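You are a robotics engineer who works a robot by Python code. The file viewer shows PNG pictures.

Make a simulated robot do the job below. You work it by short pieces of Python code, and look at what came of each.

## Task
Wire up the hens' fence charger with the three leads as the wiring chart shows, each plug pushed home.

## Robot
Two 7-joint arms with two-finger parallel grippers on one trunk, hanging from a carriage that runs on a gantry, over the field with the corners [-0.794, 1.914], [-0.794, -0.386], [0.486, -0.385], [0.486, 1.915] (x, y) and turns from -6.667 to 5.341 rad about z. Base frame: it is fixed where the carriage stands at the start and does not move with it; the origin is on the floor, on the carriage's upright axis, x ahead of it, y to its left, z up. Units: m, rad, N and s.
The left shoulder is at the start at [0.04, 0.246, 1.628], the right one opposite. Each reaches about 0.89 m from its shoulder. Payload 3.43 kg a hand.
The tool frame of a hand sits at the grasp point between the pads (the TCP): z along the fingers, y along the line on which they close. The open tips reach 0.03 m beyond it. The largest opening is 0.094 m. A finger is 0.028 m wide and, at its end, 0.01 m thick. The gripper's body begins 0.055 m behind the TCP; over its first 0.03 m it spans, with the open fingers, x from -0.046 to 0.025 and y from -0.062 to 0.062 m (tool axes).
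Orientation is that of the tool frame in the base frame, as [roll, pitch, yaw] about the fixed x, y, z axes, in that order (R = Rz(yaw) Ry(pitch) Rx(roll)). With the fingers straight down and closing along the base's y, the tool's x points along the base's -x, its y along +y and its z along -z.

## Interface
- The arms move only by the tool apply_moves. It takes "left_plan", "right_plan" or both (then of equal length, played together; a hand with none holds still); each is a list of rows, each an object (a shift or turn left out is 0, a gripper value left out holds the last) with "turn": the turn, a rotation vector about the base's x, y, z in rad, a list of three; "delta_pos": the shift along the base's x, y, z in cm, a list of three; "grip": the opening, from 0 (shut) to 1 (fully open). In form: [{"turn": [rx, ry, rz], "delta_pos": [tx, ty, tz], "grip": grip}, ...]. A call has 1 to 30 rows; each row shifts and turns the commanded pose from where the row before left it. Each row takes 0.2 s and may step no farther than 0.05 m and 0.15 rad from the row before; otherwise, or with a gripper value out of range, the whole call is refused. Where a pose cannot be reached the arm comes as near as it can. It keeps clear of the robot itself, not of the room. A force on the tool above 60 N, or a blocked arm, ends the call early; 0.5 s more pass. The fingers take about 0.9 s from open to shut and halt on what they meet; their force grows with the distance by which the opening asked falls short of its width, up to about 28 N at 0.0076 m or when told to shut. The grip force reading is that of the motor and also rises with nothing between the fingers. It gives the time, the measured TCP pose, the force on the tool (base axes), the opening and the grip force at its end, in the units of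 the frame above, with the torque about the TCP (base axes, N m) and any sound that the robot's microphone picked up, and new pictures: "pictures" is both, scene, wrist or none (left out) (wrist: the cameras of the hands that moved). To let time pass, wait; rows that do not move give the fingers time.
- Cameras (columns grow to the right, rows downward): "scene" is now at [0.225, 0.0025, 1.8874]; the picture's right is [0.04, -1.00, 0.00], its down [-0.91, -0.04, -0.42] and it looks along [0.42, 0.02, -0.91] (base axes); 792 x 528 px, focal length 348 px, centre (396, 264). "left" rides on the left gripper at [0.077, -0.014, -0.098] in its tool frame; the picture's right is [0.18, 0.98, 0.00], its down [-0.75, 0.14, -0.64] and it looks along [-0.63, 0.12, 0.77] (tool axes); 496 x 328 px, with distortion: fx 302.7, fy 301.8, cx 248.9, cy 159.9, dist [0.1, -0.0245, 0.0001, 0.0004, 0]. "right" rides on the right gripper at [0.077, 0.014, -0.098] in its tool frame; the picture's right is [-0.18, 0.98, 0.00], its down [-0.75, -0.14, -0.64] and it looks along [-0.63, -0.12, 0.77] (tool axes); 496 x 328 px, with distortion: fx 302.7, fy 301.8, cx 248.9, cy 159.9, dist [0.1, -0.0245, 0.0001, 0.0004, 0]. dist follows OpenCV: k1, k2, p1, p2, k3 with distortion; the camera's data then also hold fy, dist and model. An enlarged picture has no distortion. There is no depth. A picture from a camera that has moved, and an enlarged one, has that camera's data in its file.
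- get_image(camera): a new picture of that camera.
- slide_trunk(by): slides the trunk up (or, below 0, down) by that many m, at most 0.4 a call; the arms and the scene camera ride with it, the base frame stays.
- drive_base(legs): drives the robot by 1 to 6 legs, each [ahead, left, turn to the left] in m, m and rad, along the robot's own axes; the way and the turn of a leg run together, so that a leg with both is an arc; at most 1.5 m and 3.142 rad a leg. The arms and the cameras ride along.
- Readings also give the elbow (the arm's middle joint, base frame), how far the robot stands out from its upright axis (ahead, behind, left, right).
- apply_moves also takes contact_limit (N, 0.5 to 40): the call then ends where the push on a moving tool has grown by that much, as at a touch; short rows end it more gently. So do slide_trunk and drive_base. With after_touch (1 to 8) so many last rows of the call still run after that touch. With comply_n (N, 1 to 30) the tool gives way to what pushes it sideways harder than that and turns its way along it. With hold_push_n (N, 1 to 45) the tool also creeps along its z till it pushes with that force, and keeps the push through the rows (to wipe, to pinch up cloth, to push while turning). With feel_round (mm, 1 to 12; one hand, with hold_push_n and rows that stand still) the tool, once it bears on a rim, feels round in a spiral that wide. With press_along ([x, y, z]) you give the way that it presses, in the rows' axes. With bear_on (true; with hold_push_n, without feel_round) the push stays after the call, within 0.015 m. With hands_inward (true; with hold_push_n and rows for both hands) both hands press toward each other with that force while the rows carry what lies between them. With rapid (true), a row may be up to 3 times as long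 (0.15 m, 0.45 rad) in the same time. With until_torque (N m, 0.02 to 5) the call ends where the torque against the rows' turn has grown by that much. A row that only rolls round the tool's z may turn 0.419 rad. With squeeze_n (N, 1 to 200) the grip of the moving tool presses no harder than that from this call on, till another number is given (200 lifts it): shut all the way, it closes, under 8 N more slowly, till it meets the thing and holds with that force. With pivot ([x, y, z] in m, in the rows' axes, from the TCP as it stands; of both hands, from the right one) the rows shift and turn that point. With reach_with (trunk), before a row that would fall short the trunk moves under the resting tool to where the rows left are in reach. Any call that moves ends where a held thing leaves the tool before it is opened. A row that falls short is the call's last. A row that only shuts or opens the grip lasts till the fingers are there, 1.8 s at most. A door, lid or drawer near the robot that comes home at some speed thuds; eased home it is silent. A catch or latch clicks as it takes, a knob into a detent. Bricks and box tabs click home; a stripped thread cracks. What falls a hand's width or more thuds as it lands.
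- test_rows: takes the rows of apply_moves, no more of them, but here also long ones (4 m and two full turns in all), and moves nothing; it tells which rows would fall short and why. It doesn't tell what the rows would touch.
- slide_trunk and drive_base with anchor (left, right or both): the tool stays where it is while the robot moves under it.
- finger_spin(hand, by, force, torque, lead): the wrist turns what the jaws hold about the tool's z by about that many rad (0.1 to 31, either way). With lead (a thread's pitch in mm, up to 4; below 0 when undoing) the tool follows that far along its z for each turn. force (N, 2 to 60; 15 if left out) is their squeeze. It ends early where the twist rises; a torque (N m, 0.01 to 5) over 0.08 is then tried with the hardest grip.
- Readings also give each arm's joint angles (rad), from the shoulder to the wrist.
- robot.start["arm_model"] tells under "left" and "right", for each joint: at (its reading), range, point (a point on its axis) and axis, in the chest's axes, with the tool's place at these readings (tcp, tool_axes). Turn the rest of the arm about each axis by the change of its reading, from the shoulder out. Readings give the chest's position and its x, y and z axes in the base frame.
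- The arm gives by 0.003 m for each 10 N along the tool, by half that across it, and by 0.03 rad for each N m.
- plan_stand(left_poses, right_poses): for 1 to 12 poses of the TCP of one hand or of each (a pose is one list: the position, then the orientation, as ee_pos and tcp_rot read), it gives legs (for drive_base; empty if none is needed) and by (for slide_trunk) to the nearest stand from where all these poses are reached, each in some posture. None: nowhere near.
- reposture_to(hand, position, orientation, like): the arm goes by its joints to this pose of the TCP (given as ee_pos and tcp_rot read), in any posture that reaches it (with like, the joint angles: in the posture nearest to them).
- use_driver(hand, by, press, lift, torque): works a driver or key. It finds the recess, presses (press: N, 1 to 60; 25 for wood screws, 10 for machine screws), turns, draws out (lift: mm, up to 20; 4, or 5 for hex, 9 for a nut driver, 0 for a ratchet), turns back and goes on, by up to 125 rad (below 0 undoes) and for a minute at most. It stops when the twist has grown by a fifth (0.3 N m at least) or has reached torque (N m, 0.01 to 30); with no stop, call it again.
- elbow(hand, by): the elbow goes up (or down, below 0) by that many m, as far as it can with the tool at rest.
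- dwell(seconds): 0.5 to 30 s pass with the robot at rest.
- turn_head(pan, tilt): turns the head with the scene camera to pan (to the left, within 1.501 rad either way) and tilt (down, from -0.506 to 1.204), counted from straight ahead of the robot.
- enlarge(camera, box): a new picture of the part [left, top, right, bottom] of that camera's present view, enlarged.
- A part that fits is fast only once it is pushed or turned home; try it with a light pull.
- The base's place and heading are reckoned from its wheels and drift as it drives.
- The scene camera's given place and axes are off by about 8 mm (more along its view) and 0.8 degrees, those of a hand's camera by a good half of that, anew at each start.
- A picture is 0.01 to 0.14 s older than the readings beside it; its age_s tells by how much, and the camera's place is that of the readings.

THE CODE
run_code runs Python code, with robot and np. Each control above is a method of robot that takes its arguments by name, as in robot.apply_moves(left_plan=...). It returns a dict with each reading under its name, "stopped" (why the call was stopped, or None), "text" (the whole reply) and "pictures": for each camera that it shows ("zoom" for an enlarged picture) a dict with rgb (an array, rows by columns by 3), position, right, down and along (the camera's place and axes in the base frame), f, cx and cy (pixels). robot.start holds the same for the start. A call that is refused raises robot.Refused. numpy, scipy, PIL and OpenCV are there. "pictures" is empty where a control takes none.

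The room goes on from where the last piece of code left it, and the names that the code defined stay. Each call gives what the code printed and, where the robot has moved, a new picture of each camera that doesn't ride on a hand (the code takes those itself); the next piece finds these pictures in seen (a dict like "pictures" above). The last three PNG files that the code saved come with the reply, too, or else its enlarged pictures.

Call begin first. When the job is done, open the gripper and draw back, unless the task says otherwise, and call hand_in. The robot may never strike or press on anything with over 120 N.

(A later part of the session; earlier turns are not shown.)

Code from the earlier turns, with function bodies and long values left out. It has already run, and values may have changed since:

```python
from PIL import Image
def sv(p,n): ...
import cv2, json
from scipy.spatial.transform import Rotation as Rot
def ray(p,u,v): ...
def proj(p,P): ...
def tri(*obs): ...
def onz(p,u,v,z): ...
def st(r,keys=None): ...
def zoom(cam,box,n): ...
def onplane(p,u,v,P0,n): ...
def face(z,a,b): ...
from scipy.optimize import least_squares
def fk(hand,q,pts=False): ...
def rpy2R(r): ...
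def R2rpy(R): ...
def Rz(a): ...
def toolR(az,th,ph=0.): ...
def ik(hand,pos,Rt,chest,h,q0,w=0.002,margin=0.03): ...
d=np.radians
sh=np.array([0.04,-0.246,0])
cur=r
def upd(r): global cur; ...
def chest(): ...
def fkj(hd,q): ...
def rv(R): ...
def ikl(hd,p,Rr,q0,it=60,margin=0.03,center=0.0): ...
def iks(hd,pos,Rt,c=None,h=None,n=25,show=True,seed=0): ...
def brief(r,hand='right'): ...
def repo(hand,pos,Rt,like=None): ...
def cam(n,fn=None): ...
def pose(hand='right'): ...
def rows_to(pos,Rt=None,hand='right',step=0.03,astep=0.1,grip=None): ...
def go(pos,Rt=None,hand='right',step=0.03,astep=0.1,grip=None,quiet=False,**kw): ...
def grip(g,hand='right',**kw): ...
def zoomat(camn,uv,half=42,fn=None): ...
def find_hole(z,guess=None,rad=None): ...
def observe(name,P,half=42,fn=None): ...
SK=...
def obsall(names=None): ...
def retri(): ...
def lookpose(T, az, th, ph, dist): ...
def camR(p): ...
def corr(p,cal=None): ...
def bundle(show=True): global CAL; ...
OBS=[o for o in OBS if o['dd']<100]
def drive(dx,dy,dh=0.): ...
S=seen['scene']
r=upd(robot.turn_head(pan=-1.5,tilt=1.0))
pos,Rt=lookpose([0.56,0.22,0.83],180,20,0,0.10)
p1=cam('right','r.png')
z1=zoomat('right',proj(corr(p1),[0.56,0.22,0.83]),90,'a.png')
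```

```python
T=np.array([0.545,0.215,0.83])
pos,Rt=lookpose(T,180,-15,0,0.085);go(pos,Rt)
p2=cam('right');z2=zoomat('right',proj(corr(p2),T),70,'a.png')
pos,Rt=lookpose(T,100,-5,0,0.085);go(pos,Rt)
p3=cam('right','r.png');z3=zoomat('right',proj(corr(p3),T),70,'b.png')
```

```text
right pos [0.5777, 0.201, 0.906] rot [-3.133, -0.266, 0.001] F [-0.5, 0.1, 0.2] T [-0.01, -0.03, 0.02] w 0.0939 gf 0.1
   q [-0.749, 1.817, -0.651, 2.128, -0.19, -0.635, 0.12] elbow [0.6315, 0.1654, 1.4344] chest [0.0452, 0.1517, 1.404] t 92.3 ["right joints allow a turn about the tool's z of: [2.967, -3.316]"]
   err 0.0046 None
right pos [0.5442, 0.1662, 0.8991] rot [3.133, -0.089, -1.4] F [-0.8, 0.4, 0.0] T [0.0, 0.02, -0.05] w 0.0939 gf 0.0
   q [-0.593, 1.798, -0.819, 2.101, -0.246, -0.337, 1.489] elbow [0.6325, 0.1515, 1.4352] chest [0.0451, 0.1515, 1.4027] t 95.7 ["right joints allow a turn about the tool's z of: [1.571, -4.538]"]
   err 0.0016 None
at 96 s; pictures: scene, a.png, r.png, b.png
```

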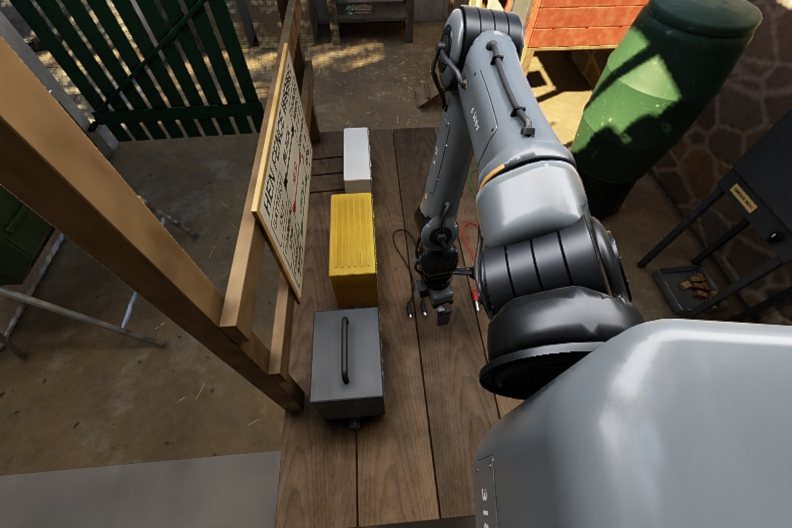

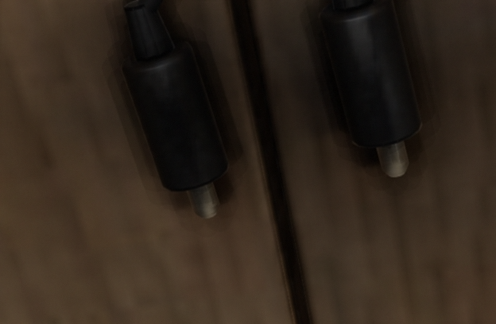

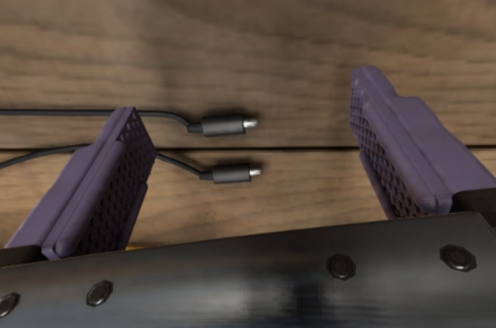

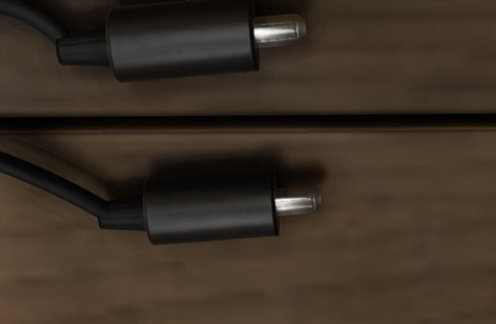

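```python
c1,c2,c3=corr(z1),corr(z2),corr(z3)
for n,a,b in [('A tip',(207,214),(321,201)),('A front',(196,170),(275,202)),('A rear',(158,58),(146,208)),('B tip',(396,173),(305,27)),('B front',(387,126),(256,32)),('B rear',(355,6),(111,44))]:
    print(n,tri((c2,*a),(c3,*b)))
print(tri((c1,208,138),(c3,146,208),(c2,158,58)),tri((c1,350,107),(c3,111,44),(c2,355,6)))
def enh(img,gam=0.55,scale=2):
    im=(255*(img/255.)**gam).astype(np.uint8)
    return cv2.resize(im,None,fx=scale,fy=scale,interpolation=cv2.INTER_CUBIC)
def circ(C,a,r,n=48):
    a=a/np.linalg.norm(a);u=np.cross(a,[0.01,0.02,1]);u/=np.linalg.norm(u);v=np.cross(a,u)
    t=np.linspace(0,2*np.pi,n);return C+r*(np.outer(np.cos(t),u)+np.outer(np.sin(t),v))
def draw(z,curves=(),pts=(),fn='a.png',scale=2,gam=0.55,cz=None):
    im=enh(z['rgb'],gam,scale);c=cz or z
    for cv_,col in curves:
        uv=np.array([proj(c,P) for P in cv_]);uv=(uv+0.5)*scale-0.5
        cv2.polylines(im,[np.round(uv*16).astype(np.int32)],False,col,1,cv2.LINE_AA,4)
    for P,col in pts:
        uv=(proj(c,P)+0.5)*scale-0.5;cv2.drawMarker(im,(int(round(uv[0])),int(round(uv[1]))),col,cv2.MARKER_CROSS,14,1)
    if fn: Image.fromarray(im).save(fn)
    return im
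draw(z2,fn='a.png');draw(z3,fn='b.png');draw(z1,fn='c.png');
```

```text
A tip (array([0.5315, 0.2269, 0.825 ]), [0.0014, 0.0014])
A front (array([0.541 , 0.2274, 0.8243]), [0.0016, 0.0016])
A rear (array([0.5662, 0.2288, 0.8257]), [0.0005, 0.0005])
B tip (array([0.5351, 0.1881, 0.8246]), [0.0012, 0.0012])
B front (array([0.5444, 0.189 , 0.8239]), [0.0018, 0.0018])
B rear (array([0.5702, 0.1911, 0.8256]), [0.0009, 0.0009])
(array([0.5662, 0.2292, 0.8248]), [0.0002, 0.0005, 0.0006]) (array([0.5702, 0.1913, 0.8246]), [0.0003, 0.0011, 0.0009])
at 96 s; pictures: a.png, b.png, c.png
```

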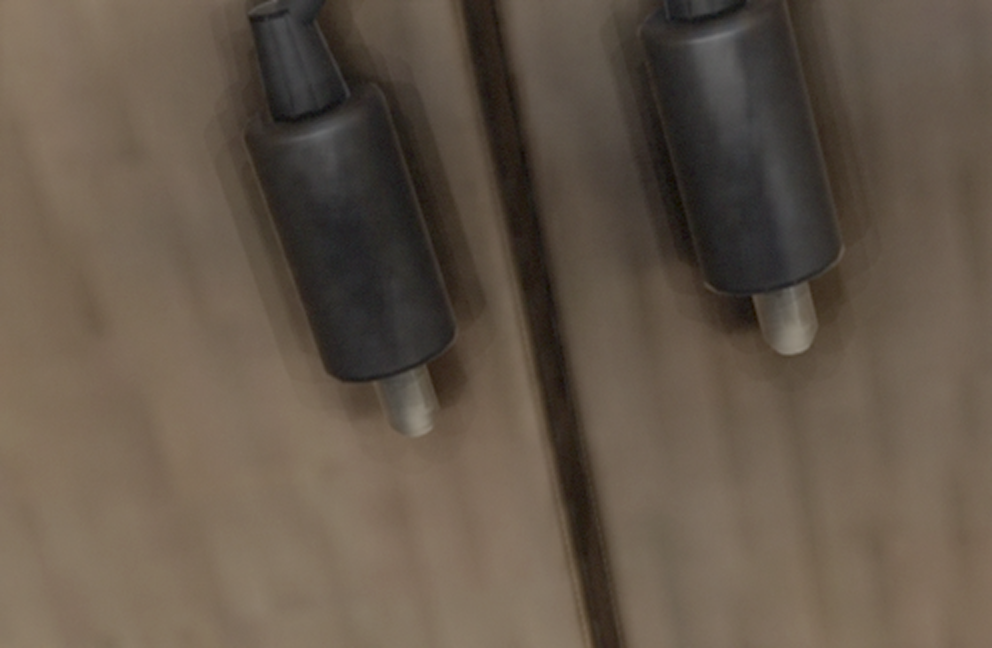

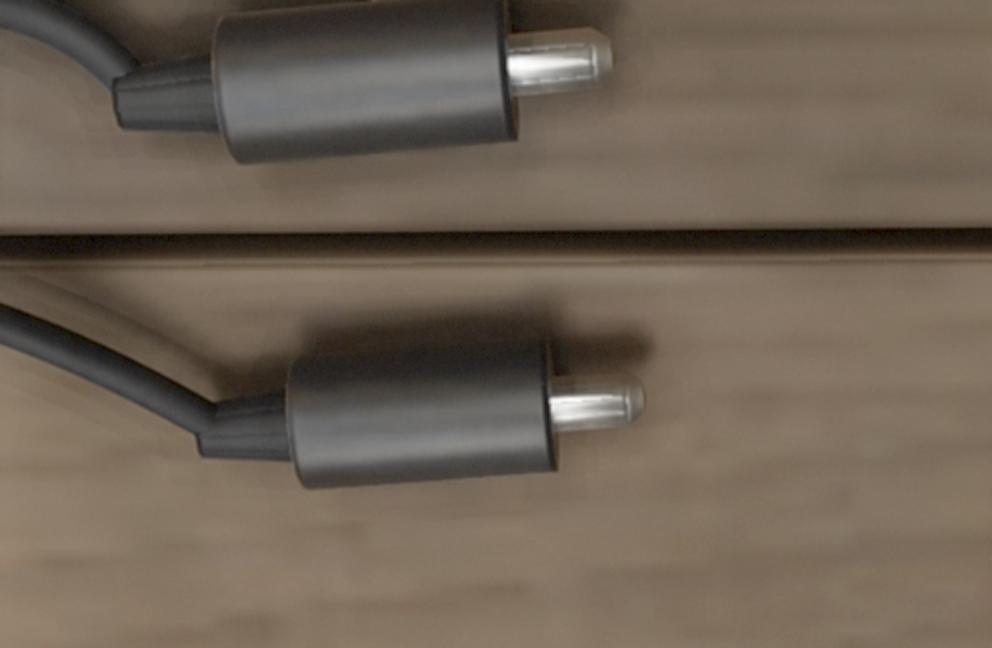

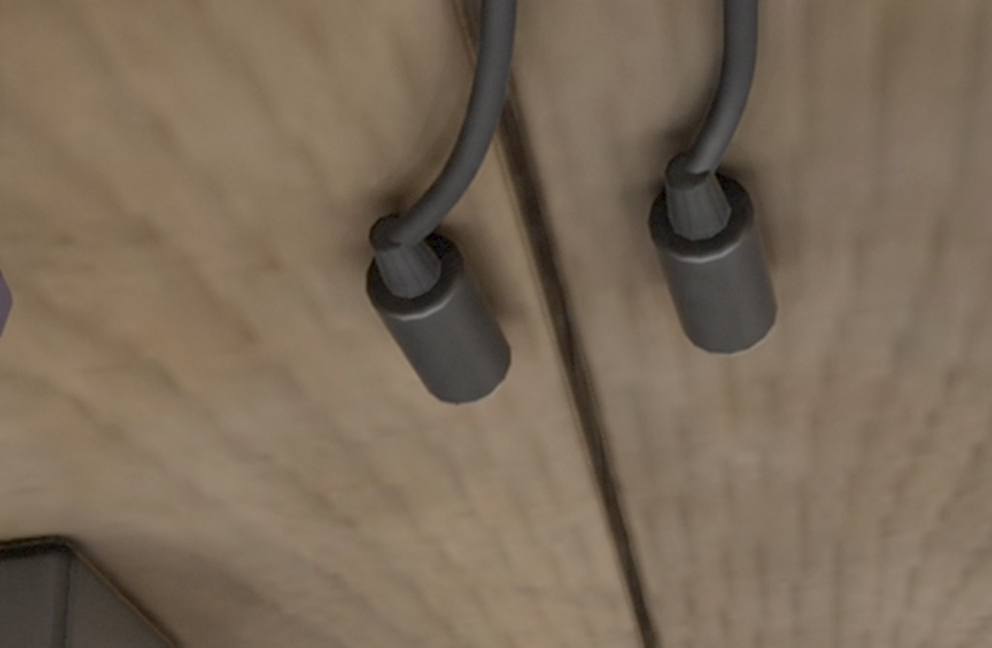

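```python
def fine(pos,Rt,tol=0.0004,n=3,**kw):
    go(pos,Rt,quiet=True,**kw)
    for i in range(n):
        P0,R0=pose()
        if cur['stopped'] or (np.linalg.norm(P0-pos)<tol and np.linalg.norm(rv(Rt@R0.T))<0.004): break
        go(pos,Rt,quiet=True,**kw)
    P0,R0=pose();print('fine err mm',np.round((P0-pos)*1000,1),'rot',np.round(rv(R0@Rt.T),3),'F',cur['right_force'],cur['stopped'])
BLK=dict(L=0.0255,R=0.0068,pin=0.0095,r=0.0027,rel=0.009)
def plugcurves(F,a,D,col=(0,255,0)):
    a=a/np.linalg.norm(a)
    return [(circ(F,a,D['R']),col),(circ(F-a*D['L'],a,D['R']),col),(circ(F+a*(D['pin']-0.0015),a,D['r']),(255,255,0)),(np.array([F+a*D['pin'],F-a*(D['L']+D['rel'])]),col)]
def azv(az): return np.array([np.cos(d(az)),np.sin(d(az)),0])
FA=np.array([0.5408,0.2274,0.8248]);aA=azv(184.3)
def grasp_pose(F,az,th,back,dz=0):
    Rt=toolR(d(az),d(th));tipc=F-azv(az)*back+[0,0,dz]
    return tipc-0.03*Rt[:,2],Rt
pos,Rt=grasp_pose(FA,184.3,20,0.0172,0.02)
go(pos+[0.0,-0.02,0.03],Rt,grip=0.3)
fine(pos,Rt)
p=cam('right','r.png');z=zoomat('right',proj(corr(p),FA-aA*0.012),60)
draw(z,plugcurves(FA,aA,BLK),cz=corr(z),fn='a.png');
```

```text
right pos [0.5669, 0.2097, 0.9009] rot [-3.141, 0.351, 0.079] F [-0.4, 0.0, -0.7] T [-0.01, -0.03, 0.03] w 0.0285 gf 0.0
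   q [-0.82, 1.862, -0.614, 1.845, -0.103, 0.276, 0.023] elbow [0.6291, 0.1826, 1.4411] chest [0.0449, 0.1508, 1.4043] t 99.2 ["right joints allow a turn about the tool's z of: [2.967, -3.142]"]
   err 0.0025 None
fine err mm [-0.5  0.6 -0.9] rot [ 0.001  0.002 -0.001] F [-1.1, -0.3, -0.4] None
at 102 s; pictures: scene, r.png, a.png
```

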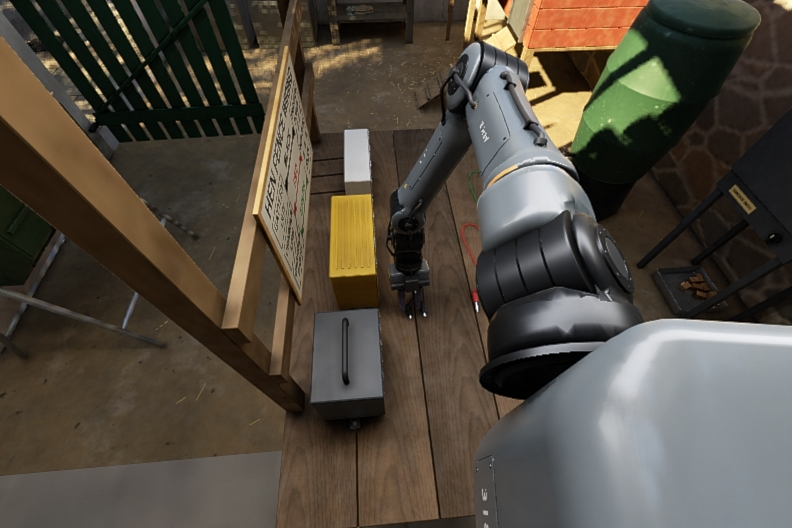

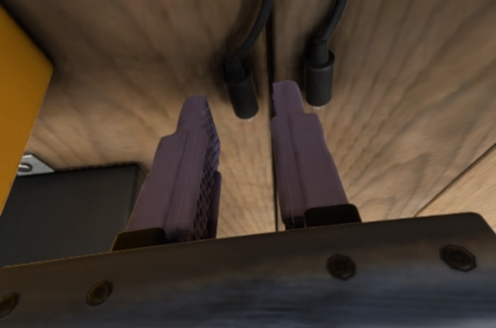

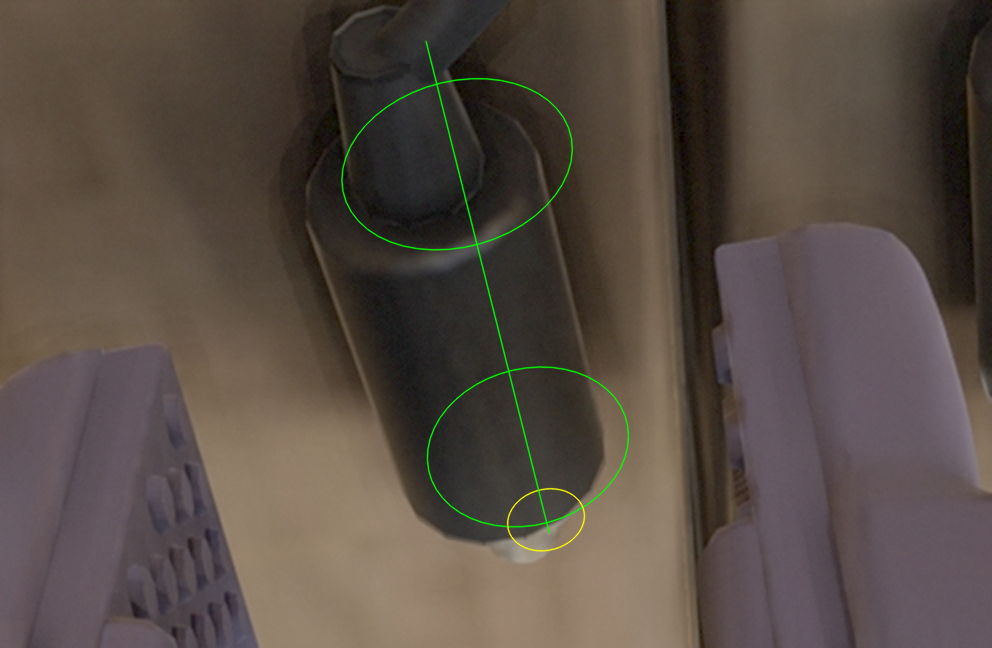

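```python
P0,R0=pose();w=cur['right_gripper_width'];cz=corr(z)
for s_,uv in ((1,(716,246)),(-1,(165,345))):
    Pc=P0+R0@np.array([0.014,s_*w/2,0.03]);print(s_,proj(cz,Pc)*2,proj(z,Pc)*2,uv)
    Q=onplane(cz,uv[0]/2,uv[1]/2,P0+R0@np.array([0.014,0,0]),R0[:,0]);print('  tool',R0.T@(Q-P0))
    Q=onplane(z,uv[0]/2,uv[1]/2,P0+R0@np.array([0.014,0,0]),R0[:,0]);print('  tool nominal',R0.T@(Q-P0))
print('rear',onz(cz,424/2,188/2,0.8248),'front',onz(cz,505/2,463/2,0.8248))
print(tri((cz,424/2,188/2),(c3,146,208)),tri((cz,505/2,463/2),(c3,275,202)))
print(R0.T@(cz['position']-P0))
```

```text
1 [703.951  249.2428] [749.4001 246.8954] (716, 246)
  tool [0.014  0.0149 0.0301]
  tool nominal [0.014  0.0125 0.0308]
-1 [182.6856 336.1058] [248.96   332.7313] (165, 345)
  tool [ 0.014  -0.0151  0.0293]
  tool nominal [ 0.014  -0.0192  0.0303]
rear [0.5645 0.2313 0.8248] front [0.5391 0.229  0.8248]
(array([0.5657, 0.2306, 0.8252]), [0.0009, 0.0009]) (array([0.5397, 0.2287, 0.825 ]), [0.0003, 0.0003])
[ 0.0732  0.0143 -0.0936]
at 102 s; pictures: none, as the robot has not moved
```

```python
FA=np.array([0.5393,0.229,0.8248]);aA=azv(184.6)
pos,Rt=grasp_pose(FA,184.6,20,0.0172,0.004)
go(pos,Rt,step=0.01)
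def mv(dp,w=(0,0,0),n=1,tail=0,show=True,**kw):
    rows=[{'delta_pos':[float(v)*100/n for v in dp],'turn':[float(v)/n for v in w]} for _ in range(n)]+[{'delta_pos':[0,0,0]}]*tail
    r=upd(robot.apply_moves(right_plan=rows,**kw))
    if show: brief(r)
    return r
r=mv([0,0,-0.009],n=12,contact_limit=3)
P0,R0=pose();print('corner z',(P0+R0@np.array([0.014,0,0.03])))
p=cam('right','r.png');z=zoomat('right',proj(corr(p),FA-aA*0.012),60)
draw(z,plugcurves(FA,aA,BLK),cz=corr(z),fn='a.png');
```

```text
right pos [0.5673, 0.23, 0.8572] rot [3.132, 0.344, 0.08] F [0.7, 0.5, 1.0] T [0.03, 0.01, -0.02] w 0.0285 gf 0.0
   q [-0.771, 1.492, -0.279, 1.676, -0.611, 0.185, -0.234] elbow [0.6286, 0.1027, 1.3605] chest [0.0445, 0.152, 1.406] t 102.4 ["right joints allow a turn about the tool's z of: [3.665, -2.793]"]
   err 0.0014 None
right pos [0.5664, 0.2311, 0.8527] rot [3.132, 0.344, 0.08] F [-0.3, -0.3, 0.6] T [0.02, 0.04, -0.03] w 0.0285 gf 0.1
   q [-0.742, 1.463, -0.286, 1.663, -0.641, 0.171, -0.257] elbow [0.6246, 0.0962, 1.3517] chest [0.0446, 0.1521, 1.406] t 104.7 ["right joints allow a turn about the tool's z of: [3.665, -2.793]", "stopped in row 9 (right hand): the force on the tool changed by as much as was asked; the commanded pose now lies on the row's line, as far along as the tool got"]
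corner z [0.5695 0.2311 0.8197]
at 105 s; pictures: scene, r.png, a.png
```

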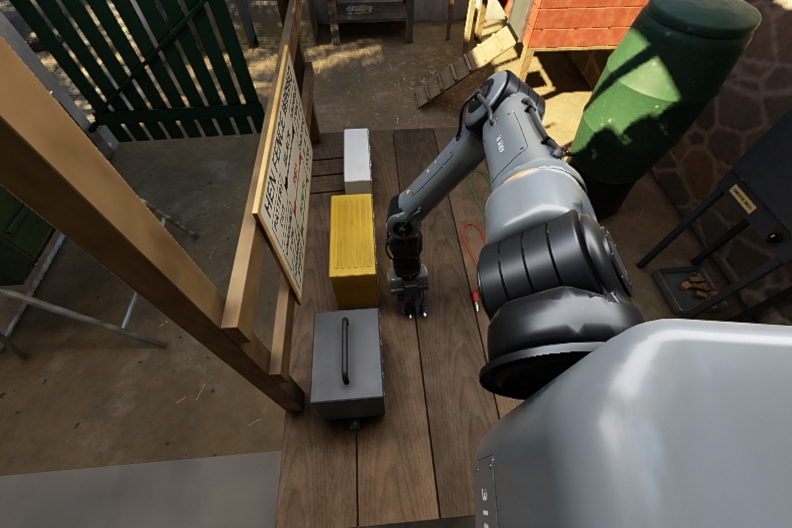

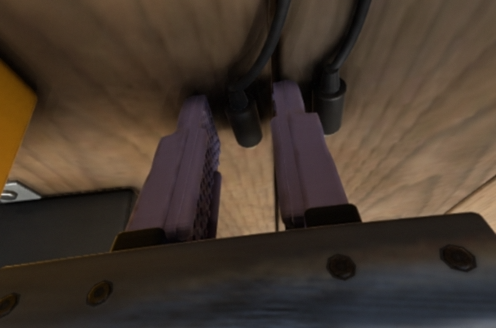

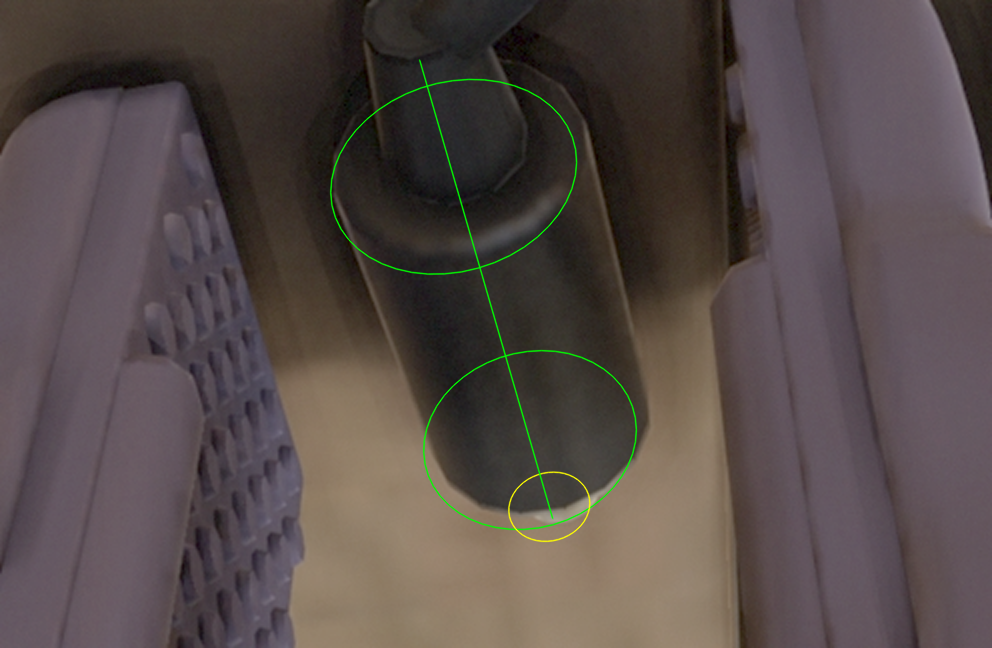

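```python
ZT=0.8185
grip(0.0)
Pg,Rg=pose()
p=cam('right');z=zoomat('right',(244,120),60);draw(z,plugcurves(FA,aA,BLK),cz=corr(z),fn='a.png')
zg=z
Ft=Rg.T@(FA-Pg);at=Rg.T@aA;print(Ft,at)
mv([0,0,0.045],n=5)
P0,R0=pose()
p=cam('right','r.png');z=zoomat('right',(244,120),60);draw(z,plugcurves(P0+R0@Ft,R0@at,BLK),cz=corr(z),fn='b.png');
```

```text
right pos [0.5651, 0.2281, 0.8544] rot [3.132, 0.344, 0.08] F [0.3, 0.0, 0.7] T [-0.01, 0.02, -0.01] w 0.0126 gf 27.8
   q [-0.747, 1.466, -0.286, 1.665, -0.635, 0.173, -0.255] elbow [0.6252, 0.1004, 1.3544] chest [0.0446, 0.1521, 1.406] t 105.7 ["right joints allow a turn about the tool's z of: [3.665, -2.793]"]
[-0.0142 -0.0033  0.0365] [-0.9414 -0.0029  0.3372]
right pos [0.5668, 0.2309, 0.8994] rot [3.132, 0.344, 0.082] F [-0.1, -0.5, 0.2] T [-0.02, -0.04, 0.03] w 0.0126 gf 28.0
   q [-0.805, 1.796, -0.497, 1.815, -0.265, 0.262, -0.007] elbow [0.6305, 0.1691, 1.4301] chest [0.0446, 0.1521, 1.4077] t 107.0 ["right joints allow a turn about the tool's z of: [3.142, -3.142]"]
at 107 s; pictures: scene, a.png, r.png, b.png
```

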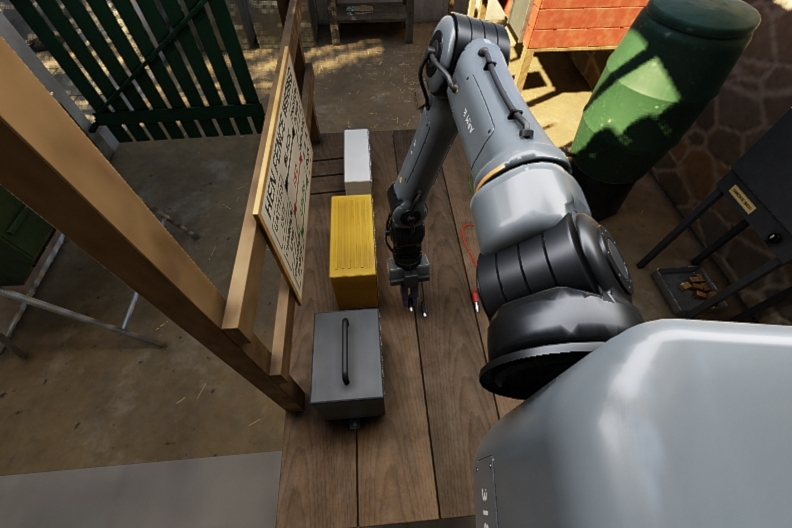

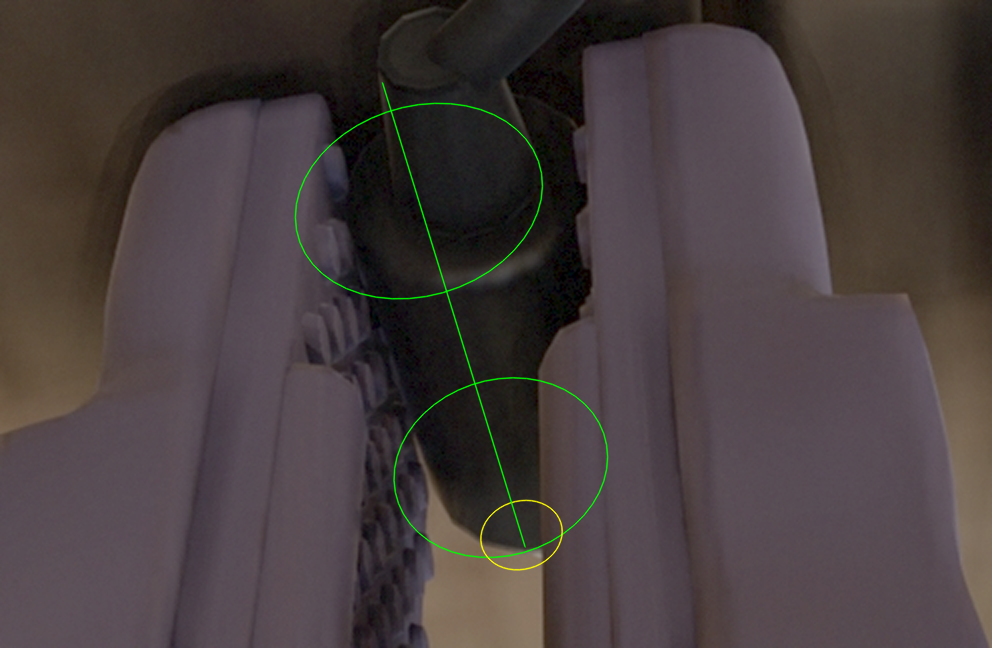

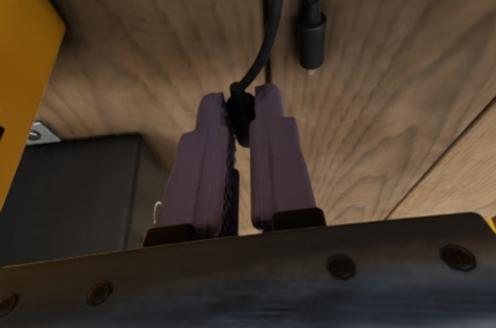

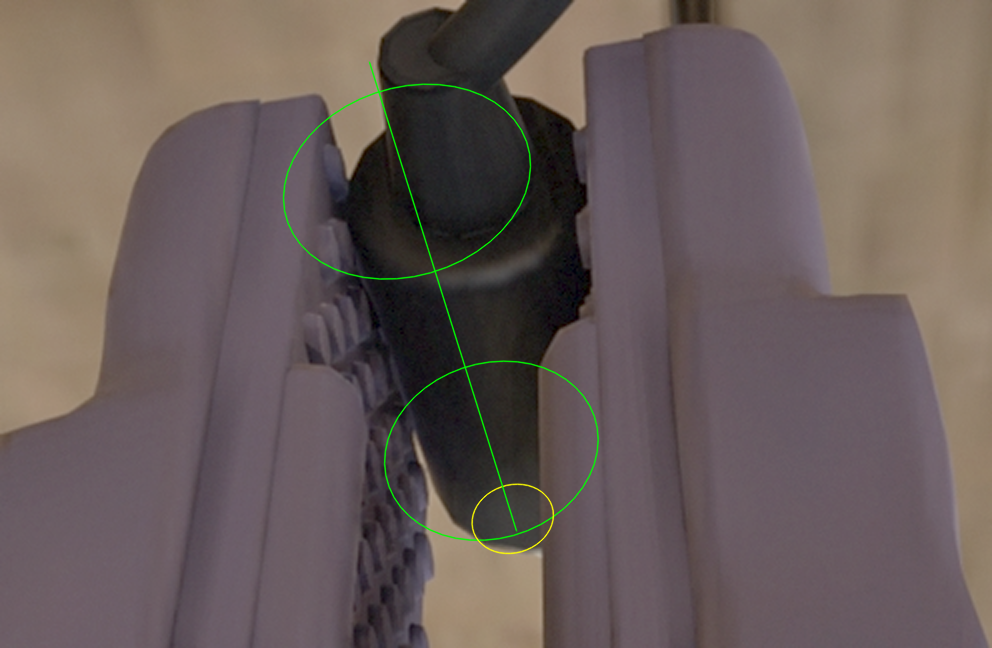

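```python
tp=np.array([o['R0'].T@(o['cam']['position']-o['P0']) for o in OBS]);print(np.median(tp,0),tp.std(0))
tr=np.array([o['R0'].T@camR(o['cam']) for o in OBS]).mean(0);U,_,Vt=np.linalg.svd(tr);CR0=U@Vt;print(CR0.T)
CP0=np.array([0.0767,0.0142,-0.0977])
def toolcam(z):
    q=dict(z);q['position']=CP0;q['right'],q['down'],q['along']=CR0.T
    return corr(q)
def campose(z):
    # tool pose implied by a picture
    R0=camR(z)@CR0.T;return np.array(z['position'])-R0@CP0,R0
tc=toolcam(z);print(tc['position'])
for uv in ((322,95),(585,46)): print(onplane(tc,uv[0]/2,uv[1]/2,[0.014,0,0],np.array([1.,0,0])))
th=d(19.7);at=np.array([-np.cos(th),0,np.sin(th)]);upt=np.array([-np.sin(th),0,-np.cos(th)])
A0=np.array([0.014,0,0.03])+upt*0.006
print('rear',onplane(tc,471/2,188/2,A0,upt))
rear=onplane(tc,471/2,188/2,A0,upt);Ft=rear+at*BLK['L'];print(Ft)
draw(z,plugcurves(Ft,at,BLK),cz=tc,fn='a.png',gam=0.4);
```

```text
[ 0.0769  0.0144 -0.0969] [0.0008 0.0007 0.0007]
[[-0.1836  0.983  -0.0001]
 [-0.7538 -0.1409 -0.6418]
 [-0.6309 -0.1177  0.7669]]
[ 0.0728  0.0156 -0.0929]
[ 0.014  -0.0062  0.0292]
[0.014  0.0082 0.0298]
rear [0.0091 0.0011 0.0254]
[-0.0149  0.0011  0.034 ]
at 107 s; pictures: a.png
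```

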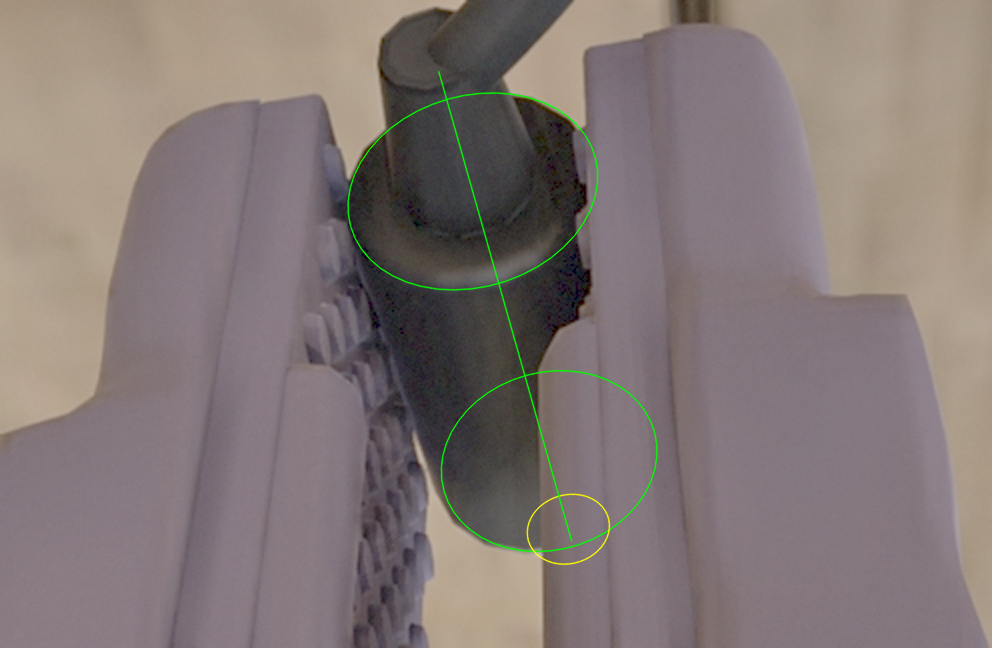

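```python
def fitplug(c,D,F0,a0,side=(),rear=(),front=(),tip=(),sc=2,sig_pos=(0.003,0.003,0.0005),up=None,sig_ang=(0.05,0.02)):
    a0=a0/np.linalg.norm(a0);up=np.array([0,0,1.]) if up is None else up
    s_=np.cross(up,a0);s_/=np.linalg.norm(s_);u_=np.cross(a0,s_)
    def un(x):
        a=a0+x[3]*s_+x[4]*u_;a/=np.linalg.norm(a);return F0+x[0]*a0+x[1]*s_+x[2]*u_,a
    def f(x):
        F,a=un(x);o_=[]
        for uv in side:
            o,dd=ray(c,uv[0]/sc,uv[1]/sc);n=np.cross(dd,a);o_.append(abs((F-o)@n)/np.linalg.norm(n)-D['R'])
        for pts,C in ((rear,F-a*D['L']),(front,F)):
            for uv in pts: o_.append(np.linalg.norm(onplane(c,uv[0]/sc,uv[1]/sc,C,a)-C)-D['R'])
        for uv in tip:
            o,dd=ray(c,uv[0]/sc,uv[1]/sc);v=F+a*(D['pin']-D.get('tipback',0))-o;o_+=list(v-dd*(v@dd))
        return np.r_[np.array(o_)/0.0002,x[:3]/np.array(sig_pos),x[3:]/np.array(sig_ang)]
    s=least_squares(f,np.zeros(5),x_scale=[.001,.001,.001,.01,.01]);print('fit',s.x,'res',np.round(f(s.x)[:-5]*0.2,2))
    return un(s.x)
BLK['R']=0.0067
Ft,at=fitplug(tc,BLK,Ft,at,side=[(358,262),(385,345),(420,450)],rear=[(349,200),(385,132),(530,99),(572,125),(480,287),(400,277),(555,245)],front=[(455,520),(490,543),(520,549)],up=upt)
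print(Ft,at)
draw(z,plugcurves(Ft,at,BLK),cz=tc,fn='a.png',gam=0.4)
def align(at,a_w,Rt):
    v=Rt@at;w=np.cross(v,a_w);w=w/np.linalg.norm(w)*np.arccos(np.clip(v@a_w,-1,1));return Rot.from_rotvec(w).as_matrix()@Rt
AY=np.array([0,1.,0])
Ri=align(at,AY,toolR(d(90),d(20)))
tipt=Ft+at*BLK['pin']
pos=SK['POWER']+[0,-0.05,0]-Ri@tipt;print(pos,R2rpy(Ri))
print(robot.test_rows(right_plan=rows_to(pos+[0,-0.005,0.005],Ri,astep=0.07))['text'])
go(pos+[0,-0.005,0.005],Ri,astep=0.07)
p=cam('right','r.png')
```

```text
fit [-0.     -0.0006 -0.0001 -0.0168 -0.0025] res [ 0.13  0.14  0.12 -0.2  -0.15  0.08  0.06  0.15 -0.05 -0.21 -0.1  -0.01
 -0.  ]
[-0.0148  0.0005  0.034 ] [-0.9405 -0.0168  0.3394]
[0.6124 0.224  0.8944] [3.141568005103382, 0.34630868534875536, -1.5539869868503935]
every row is in reach
right pos [0.6137, 0.2193, 0.8984] rot [3.14, 0.344, -1.556] F [-1.1, 0.6, 0.1] T [0.01, 0.04, -0.01] w 0.0126 gf 27.9
   q [-0.51, 1.763, -1.084, 1.88, 0.377, -0.108, 1.449] elbow [0.6332, 0.1353, 1.4352] chest [0.0445, 0.1521, 1.4077] t 112.2 ["right joints allow a turn about the tool's z of: [1.571, -4.538]"]
   err 0.0017 None
at 112 s; pictures: scene, a.png, r.png
```

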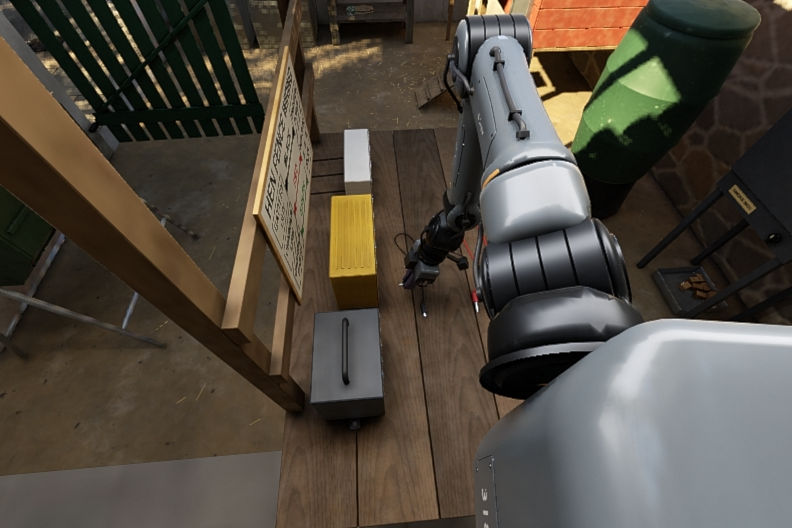

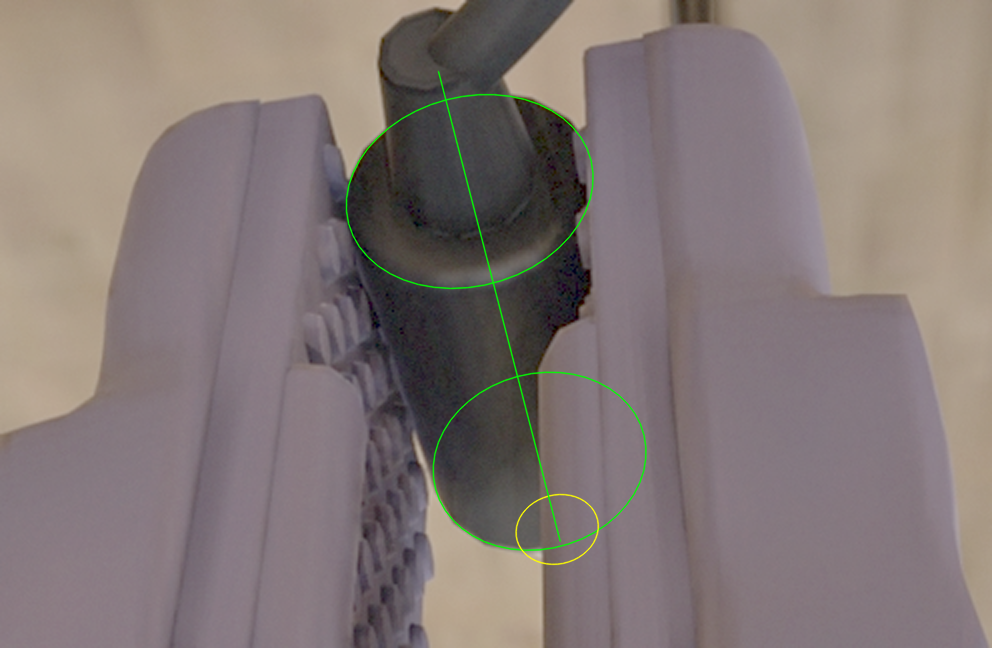

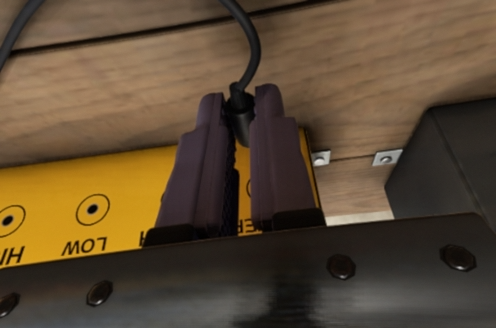

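```python
def localize(names,half=42,maxdd=70,verbose=True,prior=None):
    P0,R0=pose();p=cam('right');Pc,Rc=campose(p)
    R0=Rot.from_matrix(np.array([R0,Rc])).mean().as_matrix();P0=(P0+Pc)/2 if prior is None else prior
    ob=[];ims=[]
    for k in names:
        uv=proj(toolcam(p),R0.T@(SK[k]-P0))
        if not(5<uv[0]<491 and 5<uv[1]<240): continue
        z=zoomat('right',uv,half);tc=toolcam(z);b=find_hole(z,proj(tc,R0.T@(SK[k]-P0)))
        im=enh(z['rgb'],0.6,1)
        if b is not None and b[0]<maxdd:
            ob.append((k,tc,b[1],b[2]));cv2.drawMarker(im,(int(round(b[1])),int(round(b[2]))),(0,255,0),cv2.MARKER_CROSS,12,1)
        cv2.putText(im,k,(5,20),0,0.6,(255,0,0),2);ims.append(im[:320])
    if ims: Image.fromarray(np.hstack(ims)).save('loc.png')
    def f(x):
        R=Rot.from_rotvec(x[3:]).as_matrix()@R0;out=[]
        for k,tc,u,v in ob:
            o,dd=ray(tc,u,v);q=R.T@(SK[k]-P0-x[:3])-o;out+=list((q-dd*(q@dd))/0.00015)
        return np.r_[out,x[:3]/0.002,x[3:]/0.004]
    s=least_squares(f,np.zeros(6),x_scale=[.001]*3+[.004]*3)
    P=P0+s.x[:3];R=Rot.from_rotvec(s.x[3:]).as_matrix()@R0
    if verbose: print('loc',[o[0] for o in ob],'dP mm',np.round(s.x[:3]*1000,1),'dR',np.round(s.x[3:],4),'res',np.round(np.linalg.norm(f(s.x)[:-6].reshape(-1,3),axis=1)*0.15,2))
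    return P,R
def report(P,R,k):
    tip=P+R@(Ft+at*PD['pin']);print('tip - hole mm',np.round((tip-SK[k])*1000,2),'axis',np.round(R@at,3));return tip-SK[k]
PD=BLK
P,R=localize(['LOW','HIGH']);e=report(P,R,'POWER')
mv(np.array([-0.006,-0.016,0.0])-e,n=4,tail=1)
P,R=localize(['POWER','EARTH','LOW']);e=report(P,R,'POWER');p=cam('right','r.png')
```

```text
loc ['LOW', 'HIGH'] dP mm [-1.6 -1.2 -1.6] dR [-0.0008 -0.0035  0.0009] res [0.12 0.11]
tip - hole mm [ -0.53 -56.29   2.23] axis [ 0.001  1.    -0.002]
right pos [0.6073, 0.2591, 0.8949] rot [3.14, 0.344, -1.554] F [0.9, -0.5, 0.1] T [-0.04, -0.03, -0.02] w 0.0126 gf 28.1
   q [-0.457, 1.74, -0.99, 1.887, 0.23, -0.134, 1.466] elbow [0.633, 0.1343, 1.4294] chest [0.0445, 0.1521, 1.4077] t 113.5 ["right joints allow a turn about the tool's z of: [1.571, -4.538]"]
loc ['POWER', 'EARTH', 'LOW'] dP mm [-0.1 -0.8 -0.8] dR [-0.0003  0.0021  0.0043] res [0.18 0.37 0.21]
tip - hole mm [ -5.57 -15.95  -0.42] axis [-0.004  1.    -0.001]
at 114 s; pictures: scene, loc.png, r.png
```

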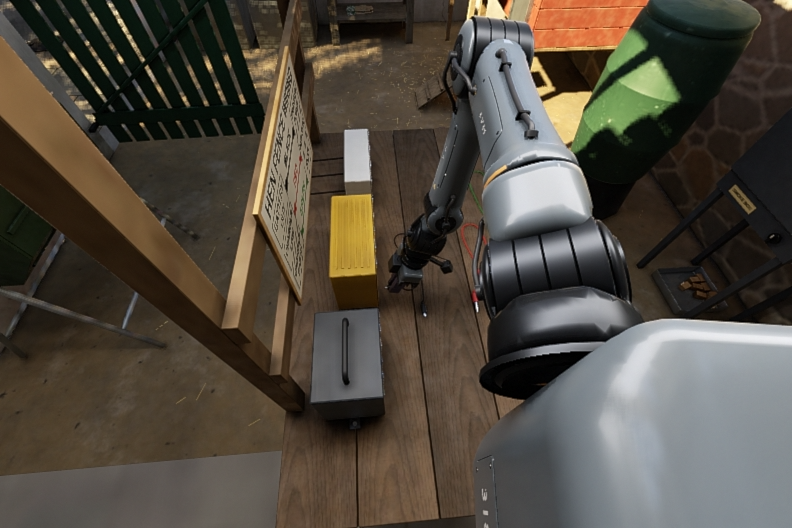

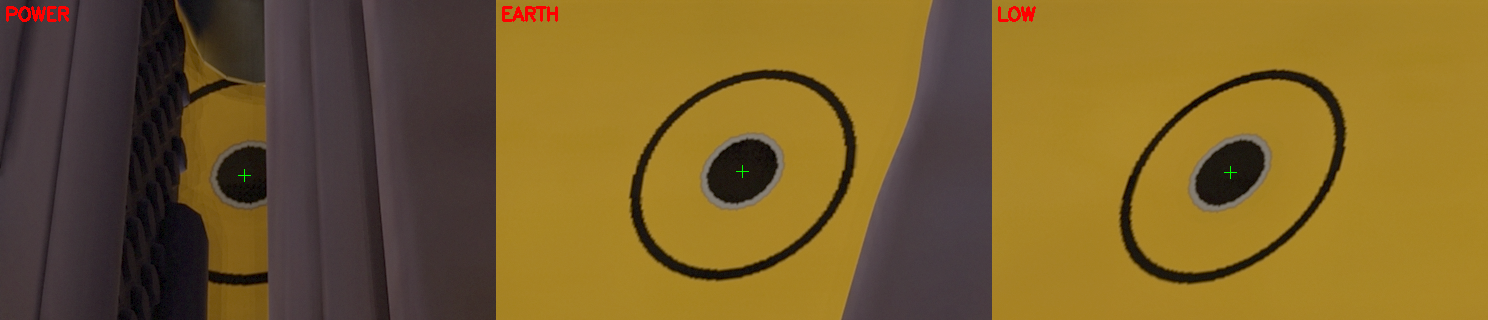

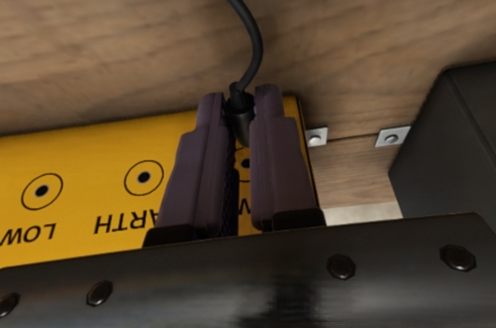

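```python
for k,x in dict(OUT=0.4395,POWER=0.6114,EARTH=0.6736,LOW=0.7358,HIGH=0.798,HEN=0.9765,ORCH=1.0573,ROD=1.1385).items():
    SK[k]=np.array([x,0.309+0.005*(x-0.611),0.8675 if x<0.9 else 0.867])
P,R=localize(['EARTH','LOW']);e=report(P,R,'POWER')
p=cam('right');z=zoomat('right',(244,155),42);tc=toolcam(z)
draw(z,[(np.array([R.T@(q-P) for q in circ(SK['POWER'],AY,rr)]),(255,0,0)) for rr in (0.0032,0.0115)]+plugcurves(Ft,at,BLK),cz=tc,fn='a.png')
mv(np.array([0,-0.003,0.0])-e,n=4,tail=1,contact_limit=4)
P,R=localize(['EARTH','LOW']);e=report(P,R,'POWER')
S=cam('scene');zs=zoomat('scene',proj(S,SK['POWER']+[0,-0.02,0]),60);draw(zs,fn='b.png',scale=1);
```

```text
loc ['EARTH', 'LOW'] dP mm [ 0.2 -0.  -1.4] dR [-0.0003  0.0002  0.0005] res [0.02 0.02]
tip - hole mm [ -4.98 -15.19  -1.06] axis [-0.     1.    -0.001]
right pos [0.6121, 0.2712, 0.8979] rot [3.14, 0.344, -1.554] F [-0.6, 0.2, -0.6] T [-0.03, 0.04, 0.02] w 0.0126 gf 28.3
   q [-0.44, 1.737, -0.962, 1.878, 0.185, -0.129, 1.477] elbow [0.633, 0.1343, 1.4294] chest [0.0445, 0.1522, 1.4077] t 114.7 ["right joints allow a turn about the tool's z of: [1.571, -4.538]"]
loc ['EARTH', 'LOW'] dP mm [-0.3 -0.4 -2.2] dR [-0.0004  0.0004  0.0006] res [0.03 0.02]
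tip - hole mm [-1.82 -2.86 -0.19] axis [-0.001  1.    -0.002]
at 115 s; pictures: scene, a.png, loc.png, b.png
```

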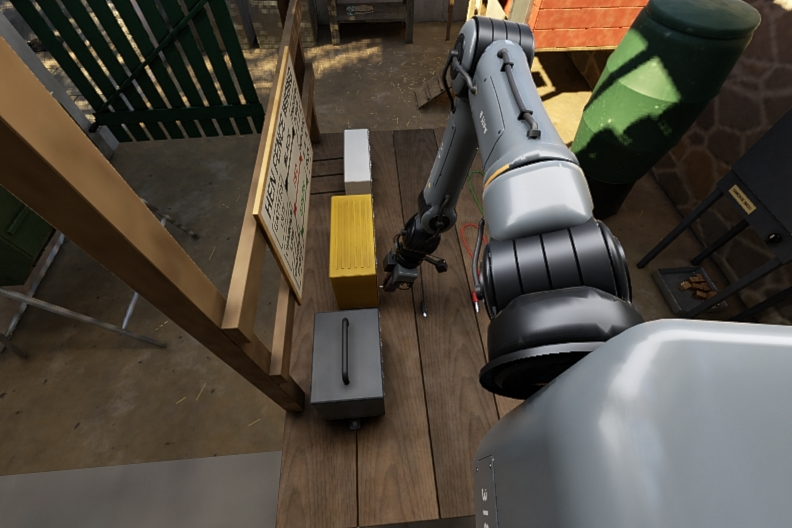

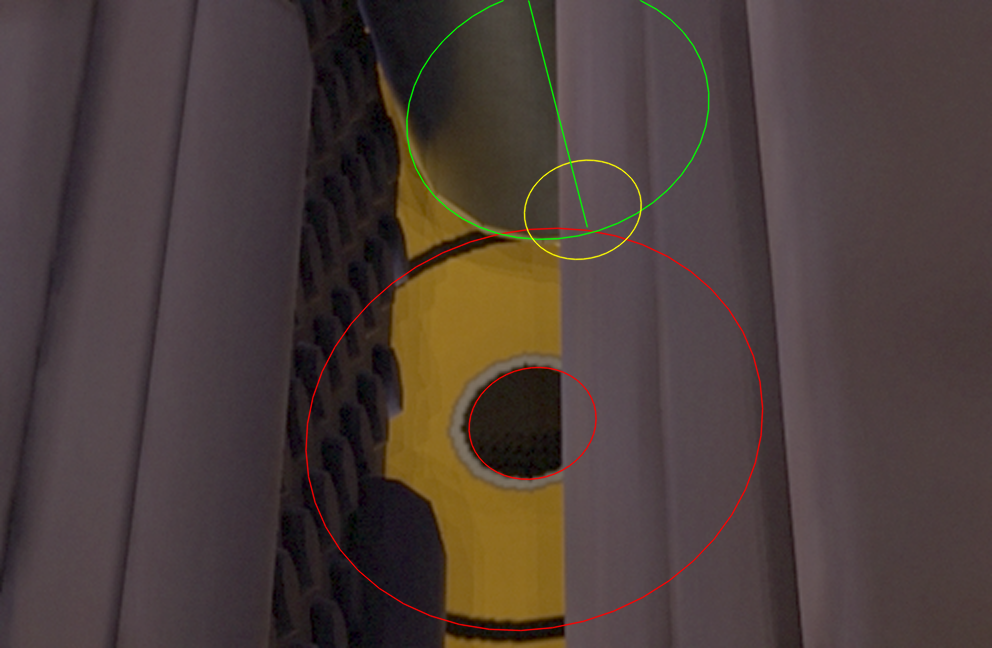

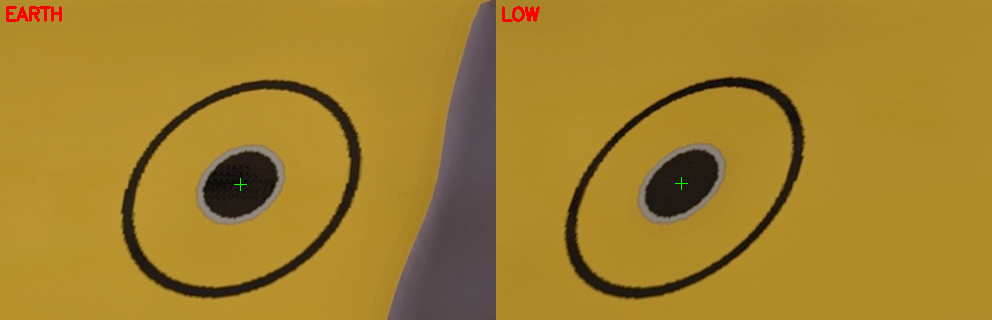

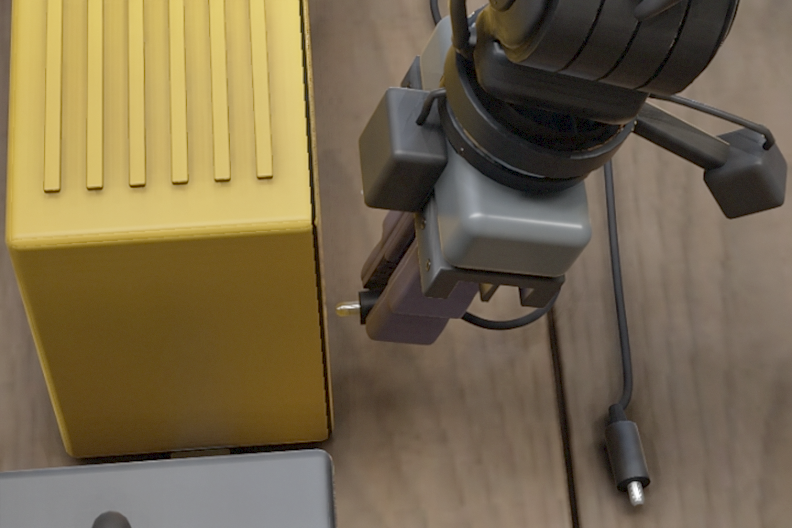

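```python
def servo(k,names,target,n=5,tol=0.0003,**kw):
    for i in range(n):
        P,R=localize(names,verbose=False,**kw);e=report(P,R,k)-target
        if max(abs(e[0]),abs(e[2]))<tol and abs(e[1])<0.001: break
        mv(-e,n=max(1,int(np.linalg.norm(e)/0.005)+1),tail=1,show=False,contact_limit=4)
        if cur['stopped']: print(cur['stopped']);break
    return P,R
SK['POWER'][0]+=0.0002
P,R=servo('POWER',['EARTH','LOW'],np.array([0,-0.002,0]))
r=mv([0,0.007,0],n=7,tail=2,contact_limit=5)
P,R=localize(['EARTH','LOW']);e=report(P,R,'POWER')
zs=zoomat('scene',proj(S,SK['POWER']+[0,-0.02,0]),60);draw(zs,fn='b.png',scale=1);
```

```text
tip - hole mm [-2.02 -2.86 -0.19] axis [-0.001  1.    -0.002]
tip - hole mm [ 1.38 -3.19  1.32] axis [-0.001  1.    -0.002]
tip - hole mm [-1.01 -1.46  0.29] axis [-0.001  1.    -0.002]
tip - hole mm [ 0.09 -1.29 -0.68] axis [-0.001  1.    -0.001]
tip - hole mm [-0.27 -3.13  0.29] axis [-0.002  1.    -0.002]
right pos [0.6135, 0.2781, 0.8963] rot [-3.141, 0.341, -1.553] F [-0.5, -3.4, 0.3] T [-0.09, 0.03, -0.02] w 0.0126 gf 27.8
   q [-0.428, 1.731, -0.942, 1.868, 0.147, -0.124, 1.484] elbow [0.6345, 0.1315, 1.4293] chest [0.0445, 0.1516, 1.4077] t 119.7 ["right joints allow a turn about the tool's z of: [1.571, -4.712]"]
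loc ['EARTH', 'LOW'] dP mm [-0.2 -0.3 -2. ] dR [-0.0003  0.0008  0.0002] res [0.01 0.01]
tip - hole mm [ 0.68  3.51 -0.7 ] axis [-0.001  1.    -0.006]
at 120 s; pictures: scene, loc.png, b.png
```

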